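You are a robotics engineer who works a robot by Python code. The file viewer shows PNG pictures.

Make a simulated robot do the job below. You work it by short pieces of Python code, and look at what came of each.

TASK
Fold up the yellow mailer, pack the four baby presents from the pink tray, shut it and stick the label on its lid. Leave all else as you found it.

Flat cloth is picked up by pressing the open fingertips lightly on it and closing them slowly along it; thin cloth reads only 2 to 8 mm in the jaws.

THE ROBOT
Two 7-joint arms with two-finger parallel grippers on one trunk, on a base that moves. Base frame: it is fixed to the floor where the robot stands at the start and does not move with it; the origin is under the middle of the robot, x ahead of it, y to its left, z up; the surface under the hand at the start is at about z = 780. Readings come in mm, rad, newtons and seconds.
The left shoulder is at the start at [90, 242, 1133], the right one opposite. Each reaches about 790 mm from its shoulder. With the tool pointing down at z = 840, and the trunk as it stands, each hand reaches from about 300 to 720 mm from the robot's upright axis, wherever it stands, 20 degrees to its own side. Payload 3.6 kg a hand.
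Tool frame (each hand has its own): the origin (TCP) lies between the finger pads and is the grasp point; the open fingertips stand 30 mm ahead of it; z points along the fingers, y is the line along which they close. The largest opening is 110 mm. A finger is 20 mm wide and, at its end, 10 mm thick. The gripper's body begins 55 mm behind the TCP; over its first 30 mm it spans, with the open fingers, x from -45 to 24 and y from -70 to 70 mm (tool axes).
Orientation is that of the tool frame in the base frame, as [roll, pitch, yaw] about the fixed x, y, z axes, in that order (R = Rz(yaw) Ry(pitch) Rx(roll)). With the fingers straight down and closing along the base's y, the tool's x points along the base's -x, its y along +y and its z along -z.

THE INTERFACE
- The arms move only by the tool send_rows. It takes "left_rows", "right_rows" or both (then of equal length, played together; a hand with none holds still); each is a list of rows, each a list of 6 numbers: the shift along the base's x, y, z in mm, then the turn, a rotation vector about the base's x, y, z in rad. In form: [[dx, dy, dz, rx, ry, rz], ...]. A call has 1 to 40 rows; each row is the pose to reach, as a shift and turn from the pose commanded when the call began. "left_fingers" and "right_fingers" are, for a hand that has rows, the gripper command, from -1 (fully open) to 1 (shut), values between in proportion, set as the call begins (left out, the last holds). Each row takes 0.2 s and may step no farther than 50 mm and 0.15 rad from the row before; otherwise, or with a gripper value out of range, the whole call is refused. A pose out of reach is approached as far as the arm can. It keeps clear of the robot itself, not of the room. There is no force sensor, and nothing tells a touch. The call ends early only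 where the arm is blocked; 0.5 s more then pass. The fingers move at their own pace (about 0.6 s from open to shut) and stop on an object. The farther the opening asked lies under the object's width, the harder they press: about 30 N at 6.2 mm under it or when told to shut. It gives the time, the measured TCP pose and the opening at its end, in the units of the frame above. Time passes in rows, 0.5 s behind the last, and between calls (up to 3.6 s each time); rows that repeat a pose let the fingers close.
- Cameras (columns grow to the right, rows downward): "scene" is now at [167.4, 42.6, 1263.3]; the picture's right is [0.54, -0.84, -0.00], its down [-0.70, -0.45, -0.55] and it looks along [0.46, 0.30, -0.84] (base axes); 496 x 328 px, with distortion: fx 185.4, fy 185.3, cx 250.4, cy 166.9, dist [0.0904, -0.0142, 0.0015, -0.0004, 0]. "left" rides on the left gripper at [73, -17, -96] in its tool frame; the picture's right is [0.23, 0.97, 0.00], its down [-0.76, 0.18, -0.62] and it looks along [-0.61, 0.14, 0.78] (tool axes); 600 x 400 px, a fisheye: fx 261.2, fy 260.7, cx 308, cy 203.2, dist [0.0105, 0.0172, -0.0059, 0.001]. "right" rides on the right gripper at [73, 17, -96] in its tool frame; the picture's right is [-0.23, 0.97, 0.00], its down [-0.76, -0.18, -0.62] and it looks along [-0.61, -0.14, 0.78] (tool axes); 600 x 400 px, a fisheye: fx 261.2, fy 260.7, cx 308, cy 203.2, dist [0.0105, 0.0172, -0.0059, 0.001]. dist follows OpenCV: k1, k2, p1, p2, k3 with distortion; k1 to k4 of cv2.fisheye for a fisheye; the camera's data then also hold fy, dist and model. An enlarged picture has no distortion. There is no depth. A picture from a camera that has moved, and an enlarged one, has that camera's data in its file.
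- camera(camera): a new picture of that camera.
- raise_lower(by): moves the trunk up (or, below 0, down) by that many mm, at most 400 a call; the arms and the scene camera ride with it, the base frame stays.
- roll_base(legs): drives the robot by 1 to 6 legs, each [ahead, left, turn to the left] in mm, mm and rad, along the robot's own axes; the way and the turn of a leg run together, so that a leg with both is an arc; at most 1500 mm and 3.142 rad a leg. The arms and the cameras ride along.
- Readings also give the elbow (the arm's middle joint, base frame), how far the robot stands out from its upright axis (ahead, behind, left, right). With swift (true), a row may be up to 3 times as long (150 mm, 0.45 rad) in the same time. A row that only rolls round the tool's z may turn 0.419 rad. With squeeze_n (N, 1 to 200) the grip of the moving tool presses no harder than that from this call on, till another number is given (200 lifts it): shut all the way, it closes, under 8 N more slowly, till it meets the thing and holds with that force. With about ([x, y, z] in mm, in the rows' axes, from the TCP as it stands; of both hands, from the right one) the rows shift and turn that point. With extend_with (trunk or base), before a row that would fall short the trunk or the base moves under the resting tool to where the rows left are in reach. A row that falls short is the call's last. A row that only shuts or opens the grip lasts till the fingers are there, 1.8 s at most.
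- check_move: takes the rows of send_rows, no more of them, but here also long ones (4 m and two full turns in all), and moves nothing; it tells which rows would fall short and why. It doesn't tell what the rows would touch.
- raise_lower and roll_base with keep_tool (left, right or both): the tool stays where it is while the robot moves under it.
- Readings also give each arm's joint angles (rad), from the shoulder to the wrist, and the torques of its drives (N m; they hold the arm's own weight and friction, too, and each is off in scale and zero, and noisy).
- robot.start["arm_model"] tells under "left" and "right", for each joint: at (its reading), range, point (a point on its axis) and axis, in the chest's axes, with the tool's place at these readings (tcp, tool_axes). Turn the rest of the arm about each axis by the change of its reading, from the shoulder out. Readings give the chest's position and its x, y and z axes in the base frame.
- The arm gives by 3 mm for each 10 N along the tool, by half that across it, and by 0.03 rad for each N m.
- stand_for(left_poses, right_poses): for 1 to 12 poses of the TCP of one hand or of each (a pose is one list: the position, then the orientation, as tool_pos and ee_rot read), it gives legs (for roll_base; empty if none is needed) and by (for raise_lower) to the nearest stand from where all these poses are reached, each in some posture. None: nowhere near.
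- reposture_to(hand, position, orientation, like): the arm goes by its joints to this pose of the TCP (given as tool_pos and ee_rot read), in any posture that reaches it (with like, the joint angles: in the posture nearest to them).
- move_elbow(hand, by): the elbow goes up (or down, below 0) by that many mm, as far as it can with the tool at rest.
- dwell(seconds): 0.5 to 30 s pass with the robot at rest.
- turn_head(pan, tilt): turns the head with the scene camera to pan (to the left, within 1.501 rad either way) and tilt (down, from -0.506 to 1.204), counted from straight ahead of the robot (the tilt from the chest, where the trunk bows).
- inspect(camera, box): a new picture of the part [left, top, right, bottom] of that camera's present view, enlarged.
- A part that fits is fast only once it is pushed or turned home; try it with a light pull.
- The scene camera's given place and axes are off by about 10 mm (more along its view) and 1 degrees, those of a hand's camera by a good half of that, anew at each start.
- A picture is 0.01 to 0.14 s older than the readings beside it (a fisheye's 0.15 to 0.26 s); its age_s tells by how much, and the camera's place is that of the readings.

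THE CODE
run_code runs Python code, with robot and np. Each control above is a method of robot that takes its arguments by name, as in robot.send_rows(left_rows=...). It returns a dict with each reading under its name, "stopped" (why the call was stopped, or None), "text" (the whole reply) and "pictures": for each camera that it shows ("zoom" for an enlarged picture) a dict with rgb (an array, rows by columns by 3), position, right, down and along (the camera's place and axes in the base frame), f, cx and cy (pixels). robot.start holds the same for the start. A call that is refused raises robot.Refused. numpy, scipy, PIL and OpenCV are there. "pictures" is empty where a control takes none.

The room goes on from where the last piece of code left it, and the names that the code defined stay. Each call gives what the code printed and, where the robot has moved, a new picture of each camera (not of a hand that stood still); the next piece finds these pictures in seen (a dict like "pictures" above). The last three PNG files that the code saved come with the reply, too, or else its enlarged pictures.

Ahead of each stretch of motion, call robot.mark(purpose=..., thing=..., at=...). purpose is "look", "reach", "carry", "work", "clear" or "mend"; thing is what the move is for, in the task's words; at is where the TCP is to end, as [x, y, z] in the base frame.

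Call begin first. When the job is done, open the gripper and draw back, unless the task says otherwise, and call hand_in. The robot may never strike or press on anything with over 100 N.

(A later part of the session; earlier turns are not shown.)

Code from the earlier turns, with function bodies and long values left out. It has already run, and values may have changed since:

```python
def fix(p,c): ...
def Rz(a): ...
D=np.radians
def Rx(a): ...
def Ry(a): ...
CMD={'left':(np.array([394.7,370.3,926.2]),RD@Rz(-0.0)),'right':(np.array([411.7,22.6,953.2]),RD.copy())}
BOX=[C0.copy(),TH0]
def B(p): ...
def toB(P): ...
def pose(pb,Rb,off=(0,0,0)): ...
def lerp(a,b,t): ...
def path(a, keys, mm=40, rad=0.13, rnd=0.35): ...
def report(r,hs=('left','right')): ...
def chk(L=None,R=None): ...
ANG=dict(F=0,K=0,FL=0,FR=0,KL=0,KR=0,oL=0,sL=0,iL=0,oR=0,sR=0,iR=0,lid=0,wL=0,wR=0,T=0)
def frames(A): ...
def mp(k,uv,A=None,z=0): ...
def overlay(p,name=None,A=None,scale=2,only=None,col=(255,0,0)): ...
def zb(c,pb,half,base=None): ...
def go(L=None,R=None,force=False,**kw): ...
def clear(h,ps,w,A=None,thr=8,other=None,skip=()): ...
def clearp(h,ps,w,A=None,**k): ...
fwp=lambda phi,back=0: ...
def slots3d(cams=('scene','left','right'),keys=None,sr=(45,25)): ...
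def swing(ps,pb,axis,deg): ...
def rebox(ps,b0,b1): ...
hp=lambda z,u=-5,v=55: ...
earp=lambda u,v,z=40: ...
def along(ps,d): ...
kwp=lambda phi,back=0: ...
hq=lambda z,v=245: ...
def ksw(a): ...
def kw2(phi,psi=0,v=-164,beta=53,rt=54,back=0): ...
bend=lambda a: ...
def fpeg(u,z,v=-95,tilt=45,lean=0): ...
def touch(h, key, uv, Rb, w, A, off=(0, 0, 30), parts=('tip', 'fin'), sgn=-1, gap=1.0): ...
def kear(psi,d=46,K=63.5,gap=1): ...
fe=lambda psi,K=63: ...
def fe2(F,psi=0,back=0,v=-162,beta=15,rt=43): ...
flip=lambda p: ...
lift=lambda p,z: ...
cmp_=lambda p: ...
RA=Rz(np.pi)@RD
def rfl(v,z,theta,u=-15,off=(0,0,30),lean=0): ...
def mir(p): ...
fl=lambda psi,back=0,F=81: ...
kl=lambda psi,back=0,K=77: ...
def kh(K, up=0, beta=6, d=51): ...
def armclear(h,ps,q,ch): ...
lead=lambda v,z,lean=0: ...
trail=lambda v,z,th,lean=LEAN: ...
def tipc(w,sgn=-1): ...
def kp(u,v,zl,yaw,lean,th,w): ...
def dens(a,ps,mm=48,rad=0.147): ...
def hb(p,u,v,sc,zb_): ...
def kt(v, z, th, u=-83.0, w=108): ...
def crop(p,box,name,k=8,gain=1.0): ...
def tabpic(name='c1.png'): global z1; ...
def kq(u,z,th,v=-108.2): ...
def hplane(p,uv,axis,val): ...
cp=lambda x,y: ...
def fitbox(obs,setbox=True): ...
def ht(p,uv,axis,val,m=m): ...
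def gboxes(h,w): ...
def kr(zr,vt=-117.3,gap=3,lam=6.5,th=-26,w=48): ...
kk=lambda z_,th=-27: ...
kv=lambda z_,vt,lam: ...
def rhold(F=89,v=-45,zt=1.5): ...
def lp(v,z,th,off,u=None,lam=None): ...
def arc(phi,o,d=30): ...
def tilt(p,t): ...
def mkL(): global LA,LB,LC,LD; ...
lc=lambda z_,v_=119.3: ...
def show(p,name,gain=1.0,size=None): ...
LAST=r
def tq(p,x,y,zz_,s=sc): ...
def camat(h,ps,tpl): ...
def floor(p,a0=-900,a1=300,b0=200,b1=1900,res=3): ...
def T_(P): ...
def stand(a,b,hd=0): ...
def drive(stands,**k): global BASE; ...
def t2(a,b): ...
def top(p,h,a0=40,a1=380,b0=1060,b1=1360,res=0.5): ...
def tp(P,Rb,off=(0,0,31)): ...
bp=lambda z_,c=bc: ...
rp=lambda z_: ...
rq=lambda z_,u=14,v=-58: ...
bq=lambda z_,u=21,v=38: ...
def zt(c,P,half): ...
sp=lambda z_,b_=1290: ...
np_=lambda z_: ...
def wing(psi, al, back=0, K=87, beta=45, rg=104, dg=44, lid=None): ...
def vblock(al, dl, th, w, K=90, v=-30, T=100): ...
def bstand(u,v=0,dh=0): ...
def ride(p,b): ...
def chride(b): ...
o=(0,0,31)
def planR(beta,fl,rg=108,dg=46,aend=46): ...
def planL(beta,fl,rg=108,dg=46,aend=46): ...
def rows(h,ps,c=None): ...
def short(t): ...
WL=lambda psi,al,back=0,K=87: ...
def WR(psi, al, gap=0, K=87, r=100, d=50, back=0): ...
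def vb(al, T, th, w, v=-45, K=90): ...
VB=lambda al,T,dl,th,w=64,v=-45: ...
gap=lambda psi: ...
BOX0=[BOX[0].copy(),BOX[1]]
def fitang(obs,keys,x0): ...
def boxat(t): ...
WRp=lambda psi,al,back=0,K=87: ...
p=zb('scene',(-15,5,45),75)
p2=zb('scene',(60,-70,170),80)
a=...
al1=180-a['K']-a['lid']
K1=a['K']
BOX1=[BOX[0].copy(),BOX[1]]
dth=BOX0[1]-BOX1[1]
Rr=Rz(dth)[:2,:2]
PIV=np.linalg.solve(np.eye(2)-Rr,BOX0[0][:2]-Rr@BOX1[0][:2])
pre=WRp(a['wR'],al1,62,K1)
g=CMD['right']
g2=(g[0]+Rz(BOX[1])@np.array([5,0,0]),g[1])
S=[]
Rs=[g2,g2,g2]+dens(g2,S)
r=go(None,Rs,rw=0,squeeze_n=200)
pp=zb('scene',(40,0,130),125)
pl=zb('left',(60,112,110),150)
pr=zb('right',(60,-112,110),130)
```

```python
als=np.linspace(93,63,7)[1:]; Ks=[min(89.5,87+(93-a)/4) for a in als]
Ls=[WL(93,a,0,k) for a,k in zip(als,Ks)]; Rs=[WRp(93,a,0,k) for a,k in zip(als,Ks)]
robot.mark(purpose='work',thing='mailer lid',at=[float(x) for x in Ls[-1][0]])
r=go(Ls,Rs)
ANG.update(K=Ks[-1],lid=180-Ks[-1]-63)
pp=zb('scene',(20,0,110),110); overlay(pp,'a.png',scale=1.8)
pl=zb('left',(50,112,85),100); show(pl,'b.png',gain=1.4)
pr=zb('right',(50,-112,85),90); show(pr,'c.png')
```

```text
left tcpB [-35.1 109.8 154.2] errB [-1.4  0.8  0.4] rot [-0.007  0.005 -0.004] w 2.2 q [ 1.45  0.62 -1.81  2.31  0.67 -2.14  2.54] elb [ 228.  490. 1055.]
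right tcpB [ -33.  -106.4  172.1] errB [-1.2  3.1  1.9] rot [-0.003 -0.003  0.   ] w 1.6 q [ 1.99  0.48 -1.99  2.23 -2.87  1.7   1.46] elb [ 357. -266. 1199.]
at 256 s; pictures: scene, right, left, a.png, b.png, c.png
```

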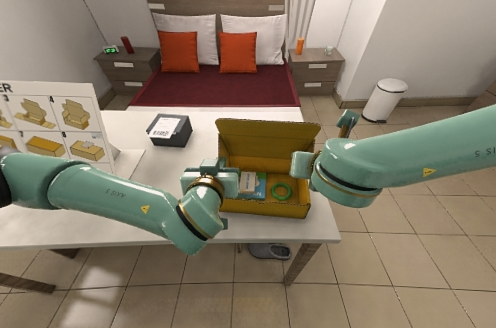

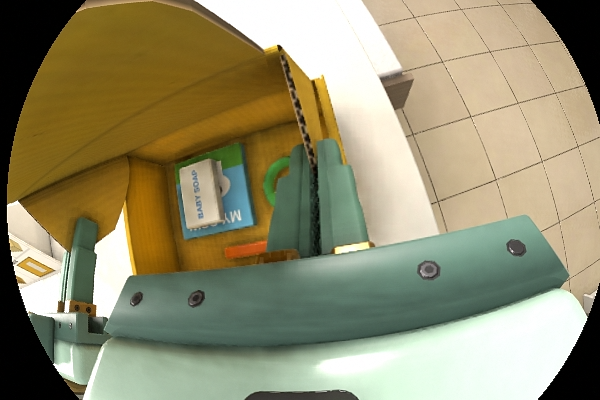

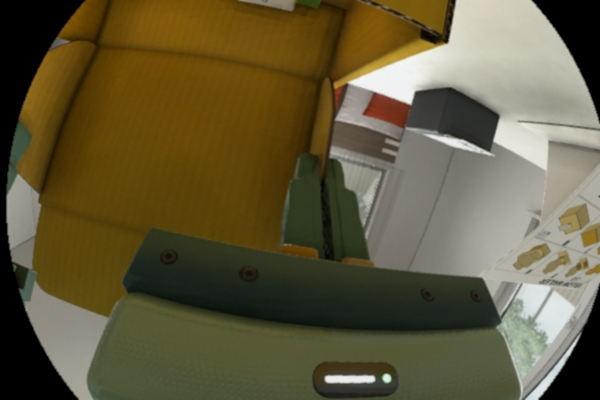

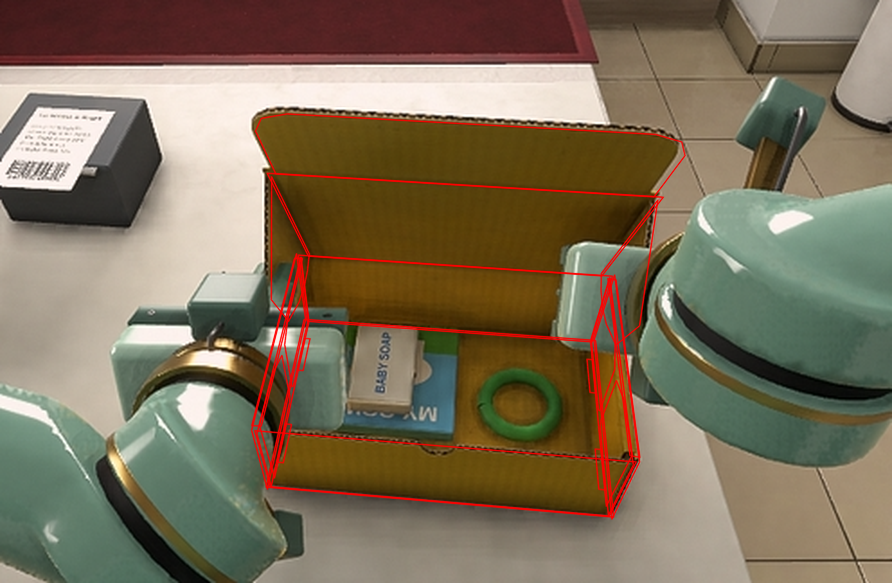

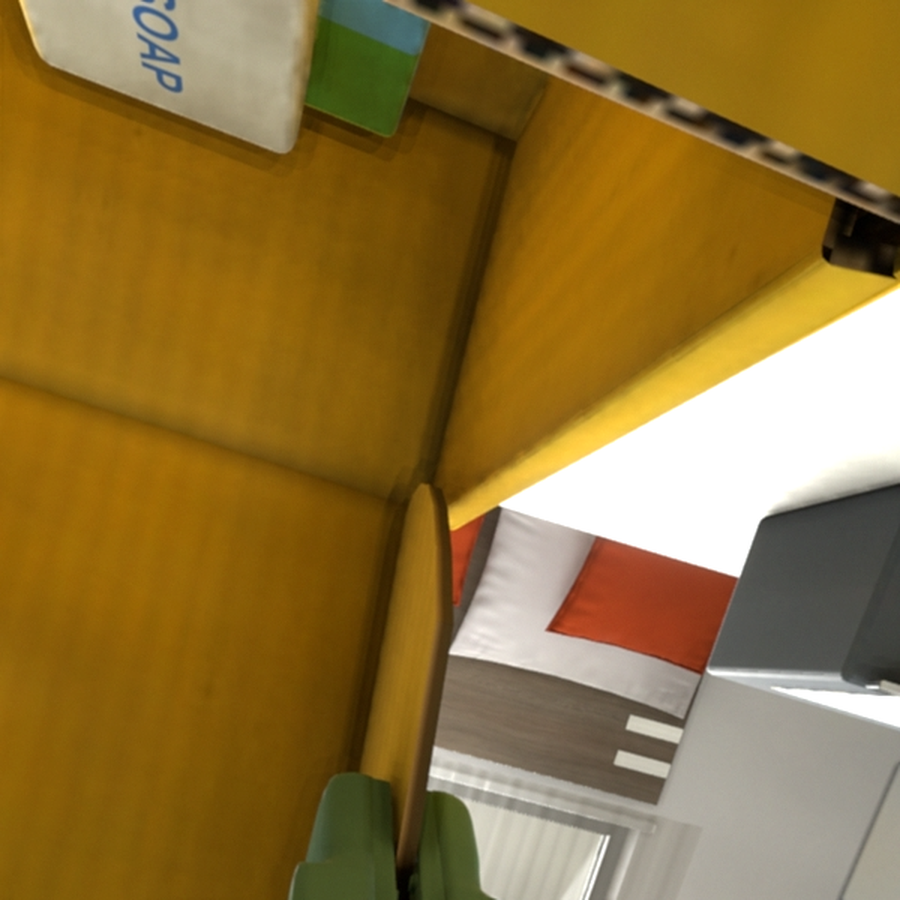

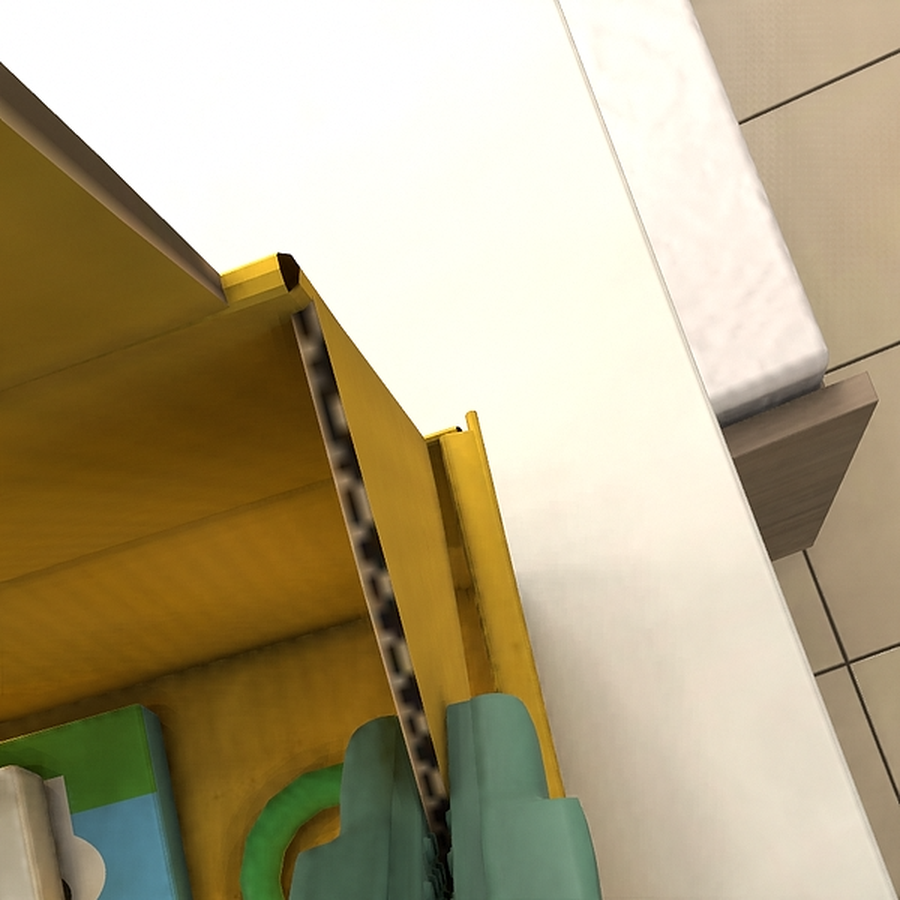

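```python
print(LAST['left_joint torques'],LAST['right_joint torques'])
c=CMD['right']; Rb0=Rz(-BOX[1])@c[1]; als=[63,58,53,48]; Ls=[];Rs=[]
for i,a in enumerate(als):
    t=i/3; Ls.append(WL(93,a,0,89.5)); q=WRp(93,a,0,89.5); tip=toB(q[0]+q[1]@np.array(o,float))+[0,3,0]
    Rs.append(pose(tip,Rx(D(3*t))@Ry(D(2*t))@Rb0,o))
    A=dict(ANG,lid=180-89.5-a); print(a,clear('left',Ls[-1],3,A,thr=25,skip=('wL',)),clear('right',Rs[-1],10,A,thr=10,skip=('wR',)),(Rz(-BOX[1])@Rs[-1][1])[:,2].round(2))
chk(Ls,Rs)
```

```text
[12.04, -0.73, 5.88, 2.66, -1.34, -0.78, 0.04] [11.0, -0.35, 6.55, -0.59, -0.67, -0.53, 0.08]
63 [] [] [ 0.68 -0.01 -0.73]
58 [] [('T', 'cam', 6.3)] [ 0.67 -0.   -0.74]
53 [] [('T', 'cam', 4.3)] [ 0.66  0.01 -0.75]
48 [('table', 'cam', 21.0)] [] [ 0.66  0.03 -0.75]
every row is in reach
at 256 s; pictures: scene
```

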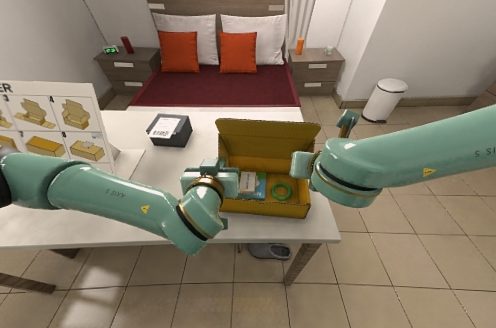

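```python
robot.mark(purpose='work',thing='mailer lid',at=[float(x) for x in Ls[-1][0]])
r=go(Ls,Rs,rw=10)
ANG.update(K=89.5,lid=180-89.5-48)
pp=zb('scene',(0,0,110),110); overlay(pp,'a.png',scale=1.8)
pl=zb('left',(50,80,85),130); show(pl,'b.png',gain=1.4)
pr=zb('right',(40,-112,85),90); show(pr,'c.png')
```

```text
left tcpB [-48.2 109.8 122.6] errB [1.3 0.8 0.8] rot [-0.008  0.007  0.001] w 2.2 q [ 1.25  0.59 -1.91  2.21  0.22 -2.22  2.63] elb [ 208.  478. 1000.]
right tcpB [ -47.9 -106.7  147.1] errB [-2.   1.   1.9] rot [-0.004 -0.007 -0.002] w 10.2 q [ 1.99  0.47 -2.08  2.26 -2.87  1.6   1.61] elb [ 360. -259. 1198.]
at 257 s; pictures: scene, right, left, a.png, b.png, c.png
```

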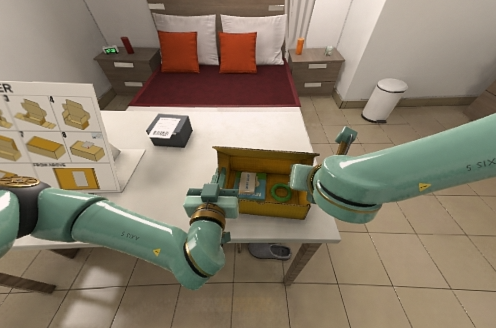

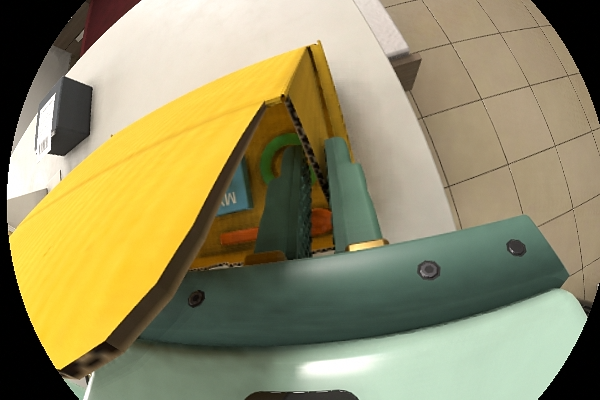

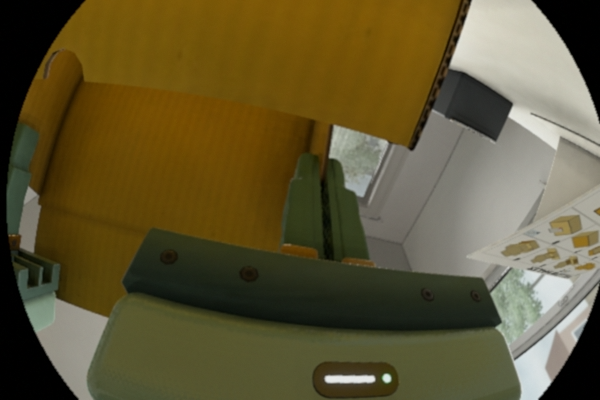

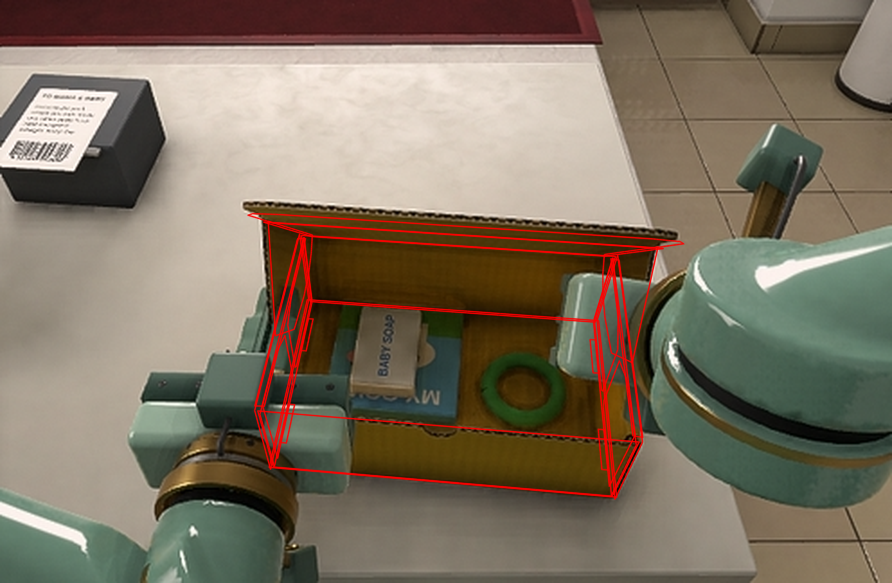

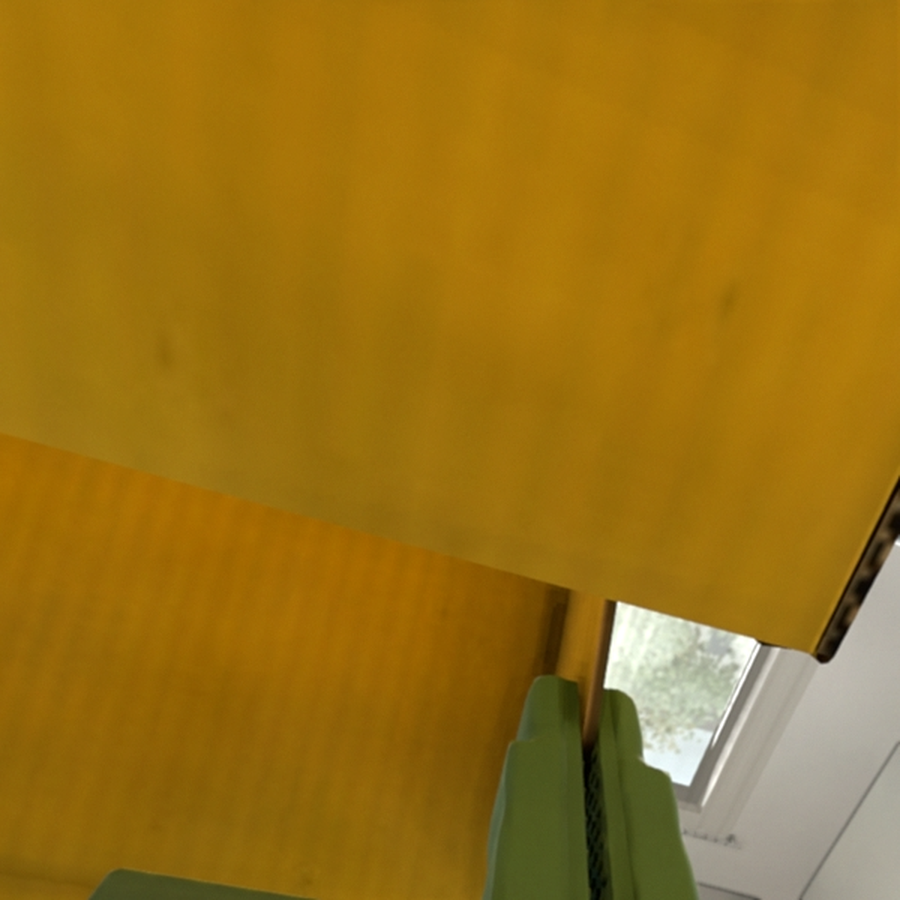

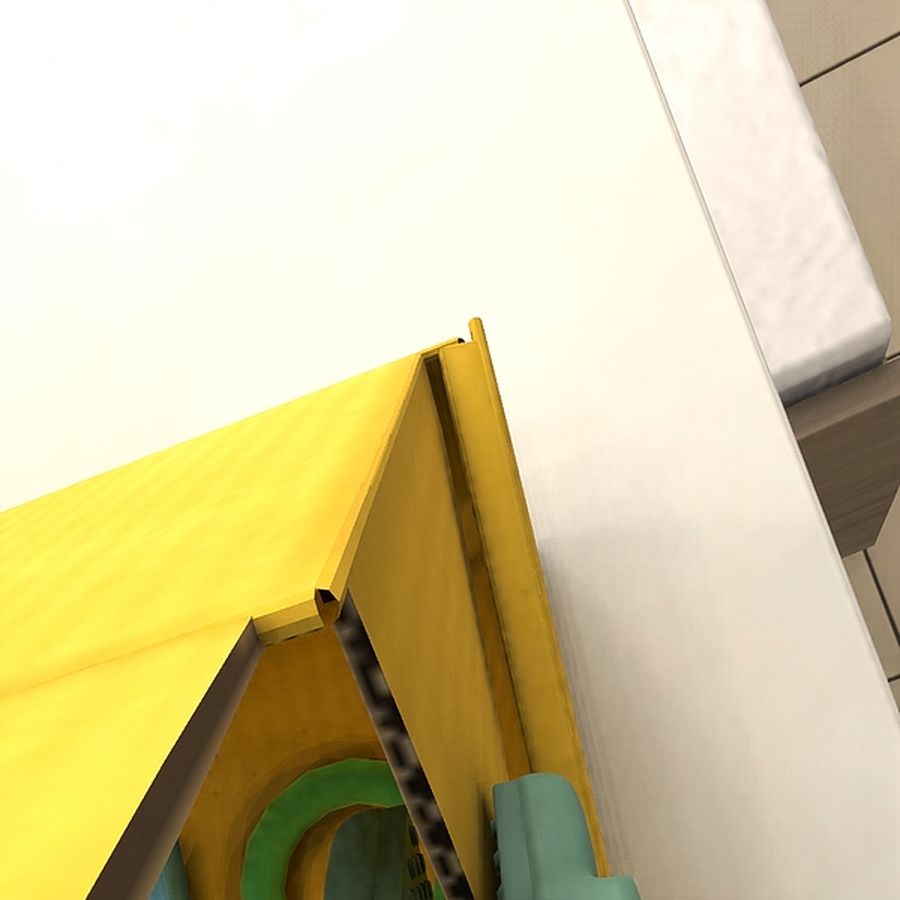

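```python
z=fix(robot.inspect(camera='left',box=[20,30,120,130])['pictures']['zoom'],'left'); show(z,'a.png',gain=1.7); overlay(z,'b.png',scale=1.5,only=('wR','sR','lid','K'))
pr=zb('right',(10,-100,140),150); overlay(pr,'c.png',scale=1.5,only=('wR','sR','lid','K','T','oR'))
```

```text
at 257 s; pictures: a.png, b.png, c.png
```

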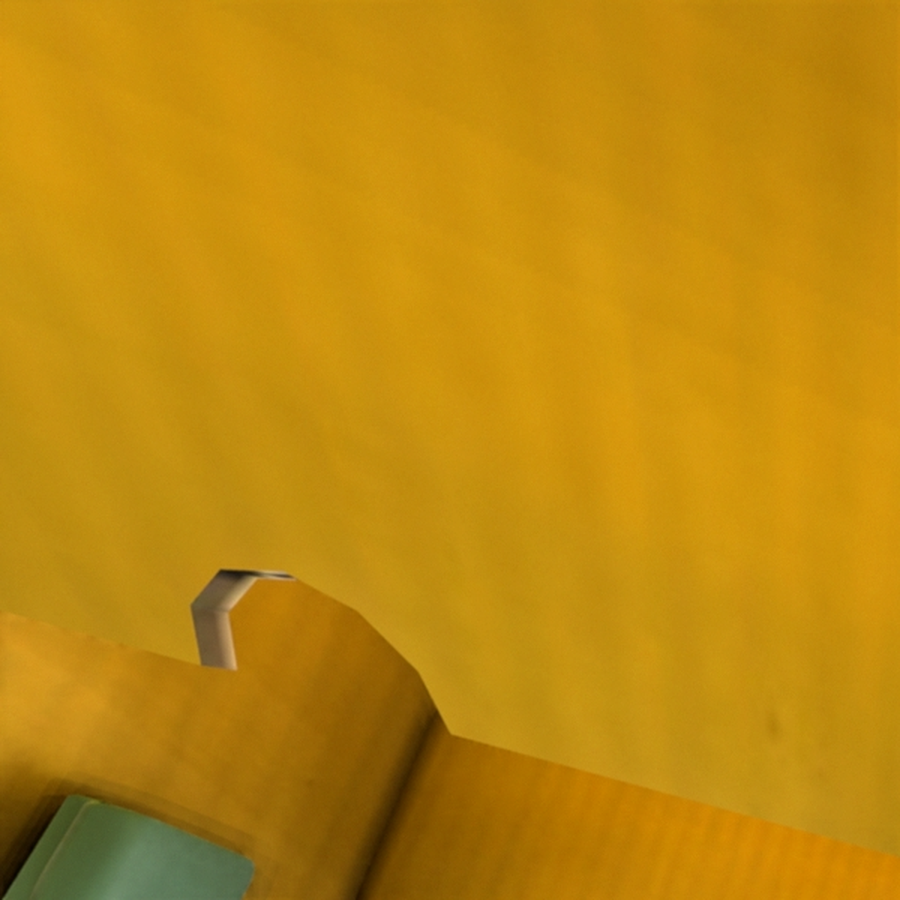

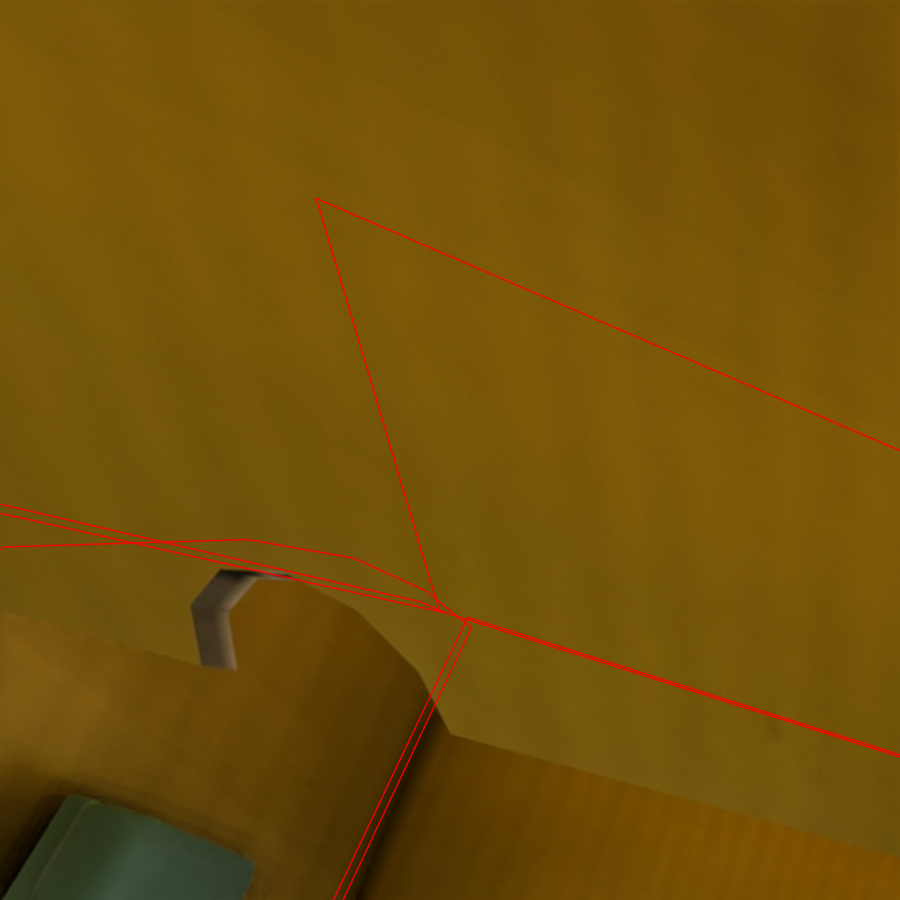

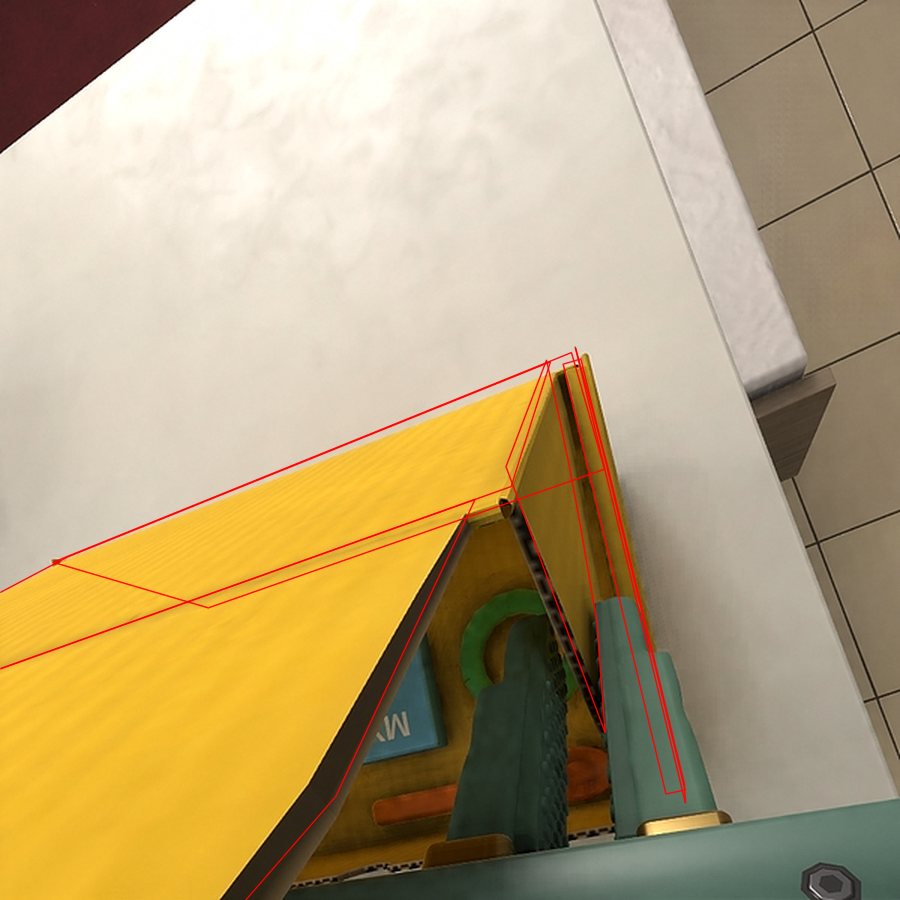

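```python
def tipof(p): return toB(p[0]+p[1]@np.array(o,float))
cL=CMD['left']; cR=CMD['right']
qL=WL(93,44,0,89.5); RL=lerp(cL,qL,0.35)[1]; L1=(B(tipof(qL))-RL@np.array(o,float),RL)
dR=tipof(WRp(93,44,0,89.5))-tipof(WRp(93,48,0,89.5)); R1=(cR[0]+Rz(BOX[1])@dR,cR[1]); R2=(R1[0]+Rz(BOX[1])@np.array([0,-7,0]),R1[1])
A=dict(ANG,lid=180-89.5-44); print(clear('left',L1,3,A,thr=25,skip=('wL',)),clear('right',R1,10,A,thr=10,skip=('wR',)))
r=go([L1,L1],[R1,R2]); ANG.update(A)
pp=zb('scene',(0,0,110),110); overlay(pp,'a.png',scale=1.8)
pr=zb('right',(20,-112,95),90); show(pr,'c.png')
```

```text
[('oL', 'tip+', 22.4), ('sL', 'tip+', 21.9), ('iL', 'tip+', 21.9), ('table', 'cam', 11.0)] [('T', 'house', 4.8)]
left tcpB [-52.9 109.2 117.7] errB [-0.8  0.2  3.6] rot [-0.005 -0.012  0.001] w 2.2 q [ 1.22  0.59 -1.91  2.19  0.15 -2.22  2.62] elb [206. 476. 994.]
right tcpB [ -50.1 -112.9  139.8] errB [-1.4  1.8  2.1] rot [-0.004 -0.007 -0.002] w 9.7 q [ 2.04  0.46 -2.15  2.27 -2.86  1.55  1.69] elb [ 358. -258. 1204.]
at 258 s; pictures: scene, right, left, a.png, c.png
```

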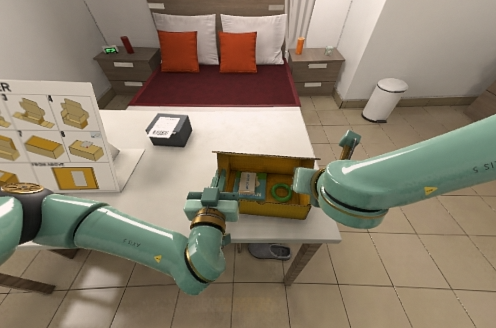

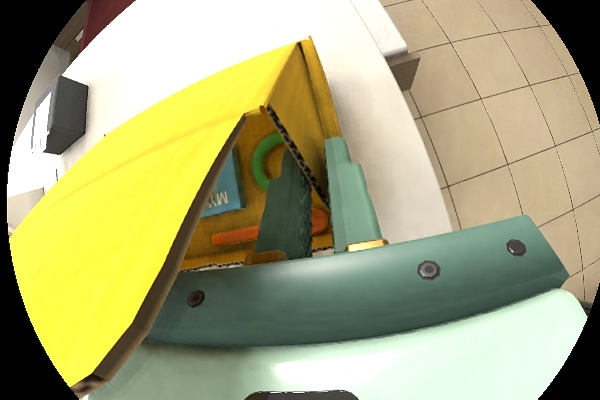

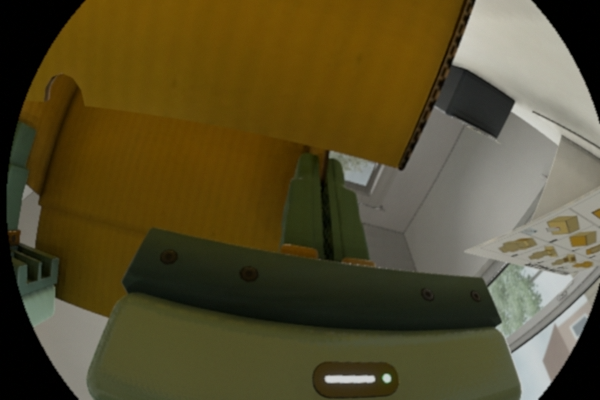

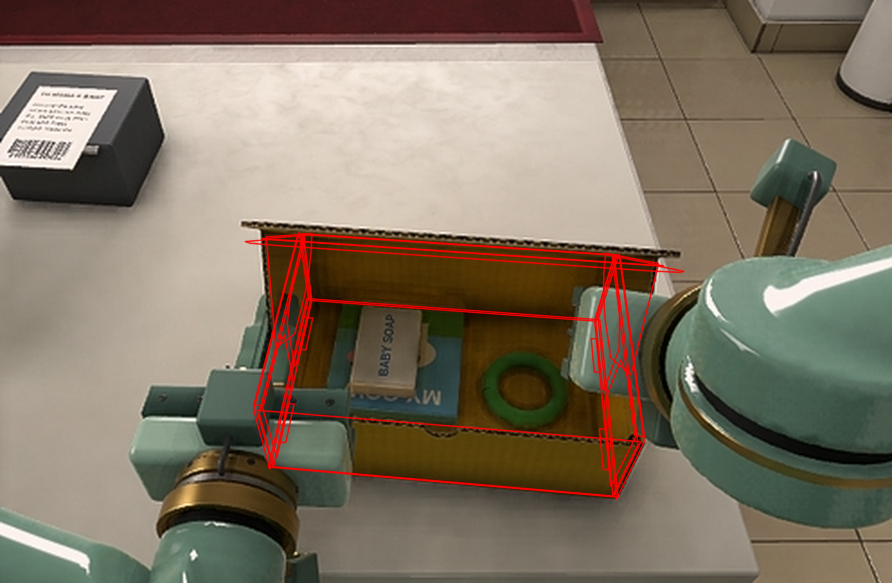

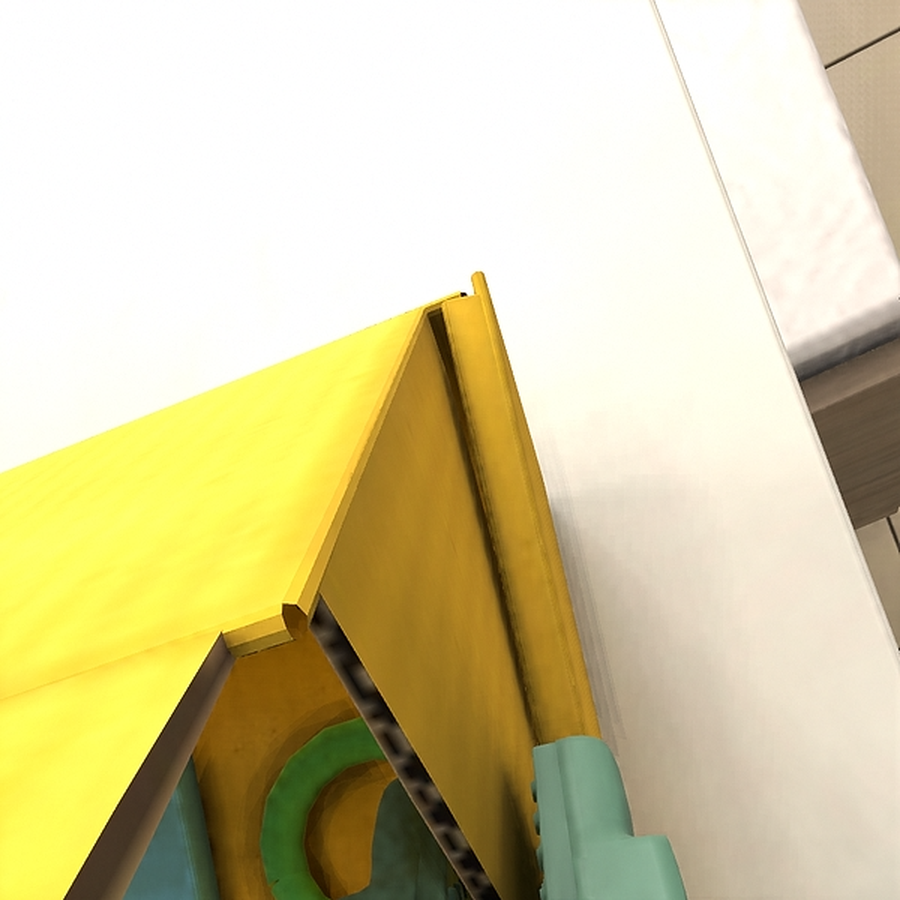

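```python
AL=46.5; ANG.update(lid=180-89.5-AL); VV=-8; WV=66
def TF(al,T,dl,th,w=WV,gap=0,v=VV,K=89.5):
    # right hand: the front fingertip's nearest edge on the flap's outer face, dl from its crease
    A=dict(ANG,K=K,lid=180-K-al,T=T); F=frames(A)['T']; P=mp('T',(312.5+dl,v),A,z=-2-gap); n=-F[1][:,2]
    Rb=Rz(D(-90))@Rx(D(th))@RA; C=[np.array([0,y,31.]) for y in(w/2,w/2+10)]; s=np.array([(Rb@c)@n for c in C])
    k=np.clip(0.5+(s[0]-s[1])/4,0,1); c=C[0]+(C[1]-C[0])*k
    return pose(P+n*((Rb@c)@n-s.min()),Rb,c),A
c=CMD['right']; e=TF(AL,0,58,8,gap=14)[0]
k1=along(c,-42); k1=(k1[0]+Rz(BOX[1])@np.array([0,-8,0]),k1[1])
k2=pose((-78,-178,205),Rz(-BOX[1])@lerp(c,e,0.45)[1],o)
k3=pose(tipof(e)*[1,0,1]+[-5,-160,14],Rz(-BOX[1])@lerp(c,e,0.85)[1],o)
Rs=[c]+path(c,[k1,k2,k3,e],mm=40,rad=0.145)
for i,q in enumerate(Rs): print(i,tipof(q).round(),clear('right',q,WV,thr=14,other=(CMD['left'],3)))
Fs=[TF(AL,T,dl,th) for T,dl,th in((0,58,8),(15,58,8),(30,58,8),(45,58,8),(60,57,8),(75,56,9),(90,55,9),(100,54,9),(106,54,9))]
for q,A in Fs: print(A['T'],tipof(q).round(),clear('right',q,WV,A,thr=14,other=(CMD['left'],3)),clear('left',CMD['left'],3,A,thr=12,skip=('wL',)))
chk(None,Rs+[f[0] for f in Fs])
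```

```text
0 [ -28. -114.  114.] [('T', 'cam', 13.0)]
1 [ -53. -123.  143.] []
2 [ -61. -136.  159.] [('T', 'body', 10.7)]
3 [ -65. -147.  171.] [('T', 'fin-', 5.9)]
4 [ -69. -158.  182.] [('T', 'fin-', 7.0)]
5 [ -72. -167.  194.] [('T', 'fin-', 12.2)]
6 [ -71. -173.  206.] []
7 [ -63. -174.  218.] []
8 [ -51. -170.  231.] []
9 [ -37. -166.  244.] []
10 [ -25. -156.  255.] []
11 [ -17. -125.  259.] []
12 [-16. -86. 256.] []
13 [-14. -47. 252.] []
14 [-13.  -8. 248.] []
0 [-23.  -8. 239.] [('T', 'tip+', 1.0)] [('table', 'cam', 11.0)]
15 [-33.  -8. 227.] [('T', 'tip+', 1.2)] [('table', 'cam', 11.0)]
30 [-39.  -8. 213.] [('T', 'tip+', 1.2)] [('table', 'cam', 11.0)]
45 [-43.  -8. 199.] [('T', 'tip+', 0.5)] [('table', 'cam', 11.0)]
60 [-47.  -8. 183.] [('lid', 'tip-', 6.2), ('T', 'tip+', 0.1)] [('T', 'sens', 11.6), ('table', 'cam', 11.0)]
75 [-44.  -8. 169.] [('lid', 'tip-', 0.8), ('T', 'tip+', 0.4)] [('table', 'cam', 11.0)]
90 [-35.  -8. 158.] [('lid', 'tip-', -0.4), ('T', 'tip+', -0.0)] [('table', 'cam', 11.0)]
100 [-27.  -8. 152.] [('lid', 'tip-', 0.6), ('T', 'tip+', 0.4)] [('T', 'fin-', 5.8), ('table', 'cam', 11.0)]
106 [-22.  -8. 149.] [('lid', 'tip-', 1.8), ('T', 'tip+', 0.4)] [('T', 'fin-', 2.5), ('table', 'cam', 11.0)]
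every row is in reach
at 258 s; pictures: scene
```

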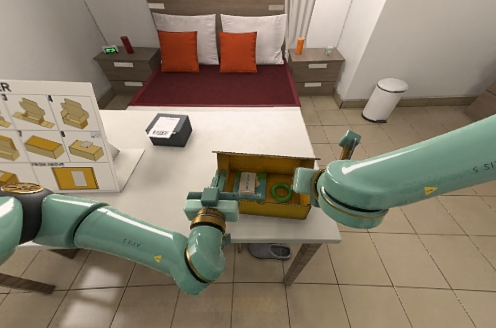

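```python
k2=pose((-84,-190,200),Rz(-BOX[1])@lerp(c,e,0.45)[1],o)
Rs=[c]+path(c,[k1,k2,k3,e],mm=42,rad=0.145); clearp('right',Rs,WV,thr=12)
robot.mark(purpose='reach',thing='front flap of the mailer lid',at=[float(x) for x in e[0]])
r=go(None,Rs,rw=WV); report(r,['left'])
pp=zb('scene',(0,0,110),110); overlay(pp,'a.png',scale=1.8)
pr=zb('right',(-10,-80,170),170); overlay(pr,'b.png',scale=1.5,only=('wR','sR','lid','K','T','oR','F'))
pl=zb('left',(-40,0,170),170); overlay(pl,'c.png',scale=1.5,only=('wR','lid','T','F'))
```

```text
3 [('T', 'fin-', 10.6)]
right tcpB [-17.7  -6.1 280.2] errB [-0.2  1.9  1.1] rot [-0.007 -0.001  0.001] w 66.0 q [ 2.05  0.17 -1.61  1.5  -2.04  1.92  2.27] elb [ 362. -165. 1232.]
left tcpB [-53.1 109.2 117.4] errB [-1.   0.2  3.3] rot [-0.005 -0.013 -0.001] w 2.2 q [ 1.21  0.58 -1.92  2.18  0.14 -2.22  2.63] elb [204. 476. 993.]
at 262 s; pictures: scene, right, a.png, b.png, c.png
```

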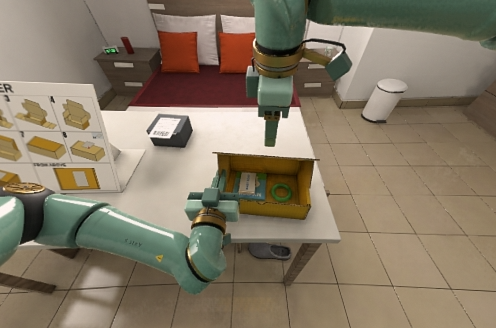

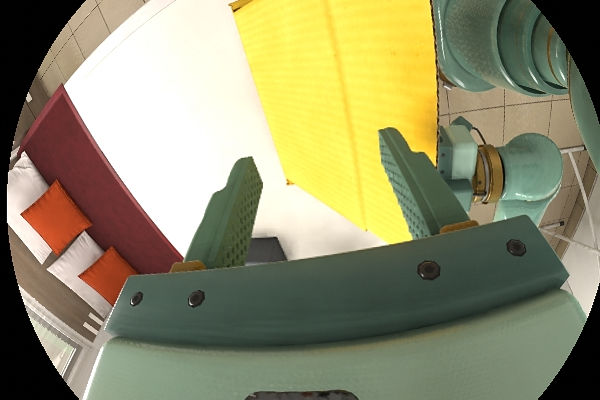

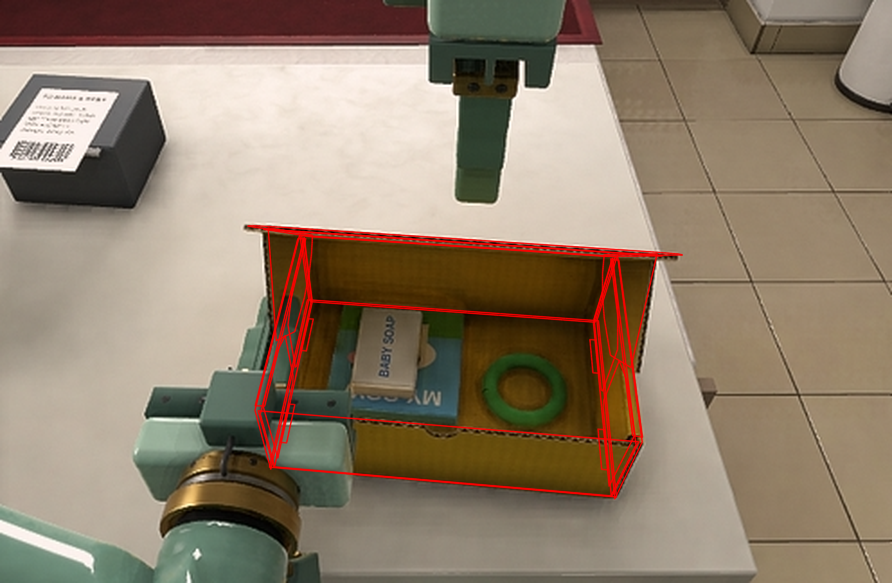

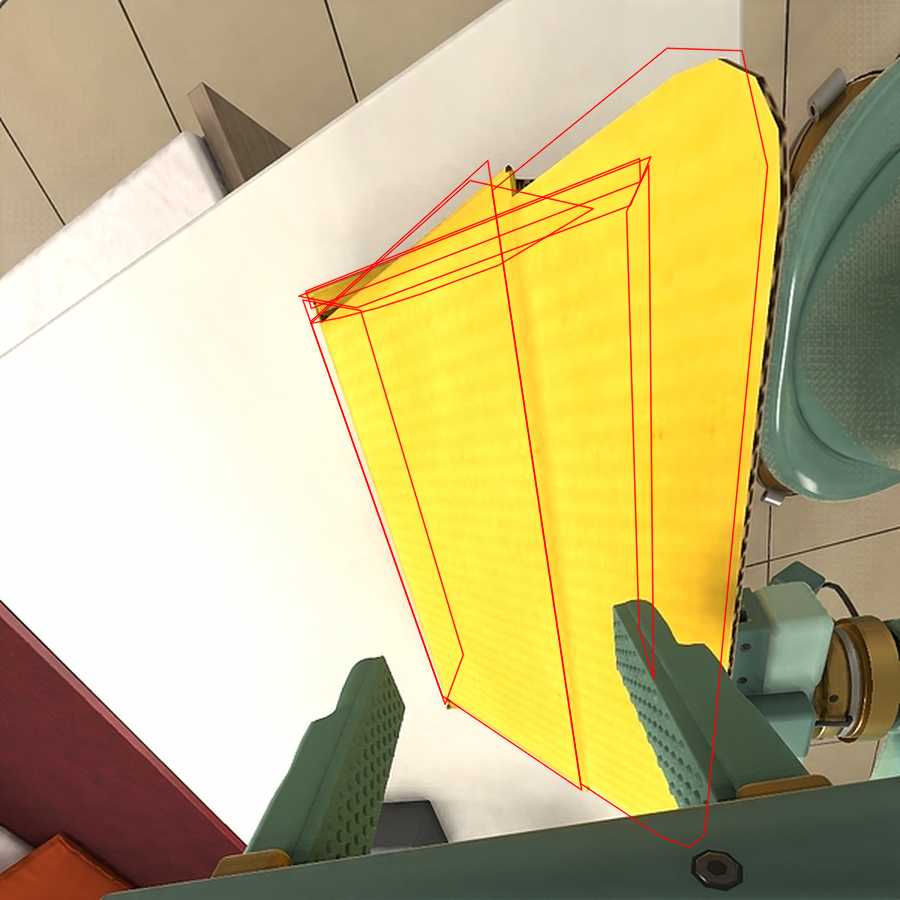

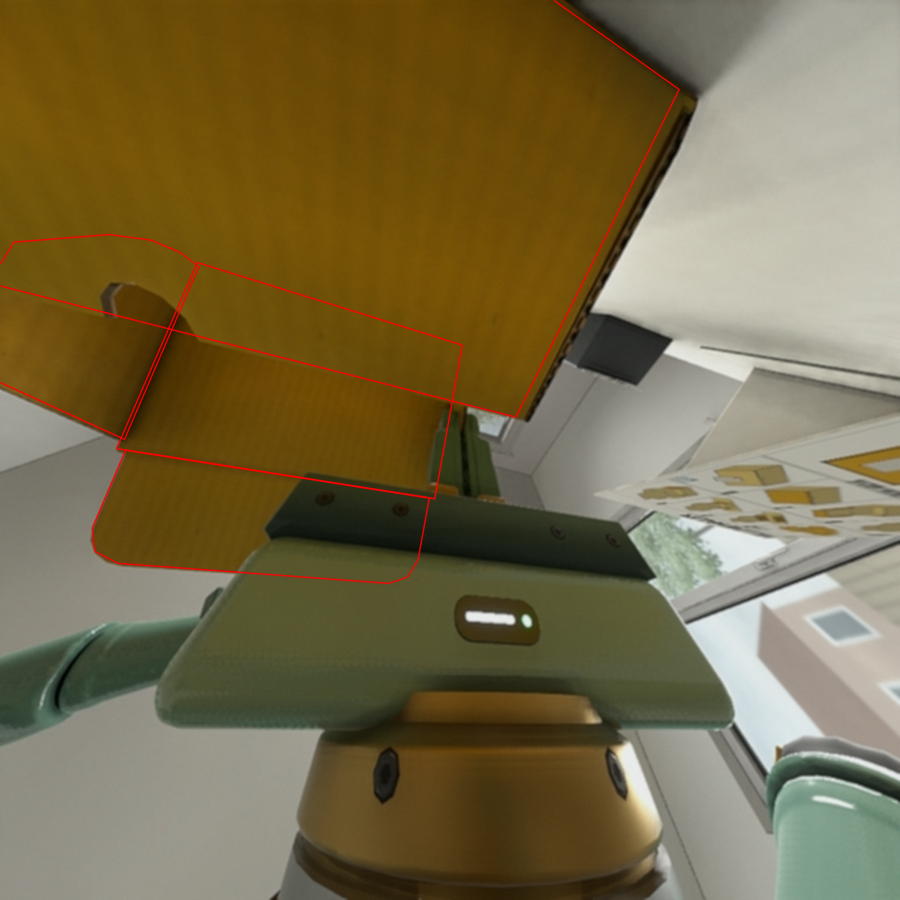

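```python
BOX[0]=B((-3,2.5,0))
Fs=[TF(AL,T,dl,th,gap=g_) for T,dl,th,g_ in((0,58,8,0),(12,58,8,0),(24,58,8,0),(36,58,8,0),(48,58,8,0))]
Rs=dens(CMD['right'],[f[0] for f in Fs])
robot.mark(purpose='work',thing='front flap of the mailer lid',at=[float(x) for x in Rs[-1][0]])
r=go(None,Rs); report(r,['left']); ANG.update(Fs[-1][1])
pp=zb('scene',(0,0,110),110); overlay(pp,'a.png',scale=1.8)
pr=zb('right',(-10,-80,150),170); overlay(pr,'b.png',scale=1.5,only=('sR','lid','K','T','oR','F'))
pl=zb('left',(-40,0,170),170); overlay(pl,'c.png',scale=1.5,only=('wR','lid','T','F'))
```

```text
right tcpB [-49.7  -6.3 229.1] errB [-1.1  1.7  3. ] rot [-0.007  0.002  0.003] w 65.6 q [ 1.95  0.2  -1.62  1.69 -2.11  1.86  2.46] elb [ 369. -174. 1202.]
left tcpB [-50.7 108.4 116. ] errB [-1.5  1.9  1.9] rot [-0.006 -0.004 -0.   ] w 2.2 q [ 1.21  0.58 -1.92  2.18  0.15 -2.22  2.63] elb [206. 476. 992.]
at 264 s; pictures: scene, right, a.png, b.png, c.png
```

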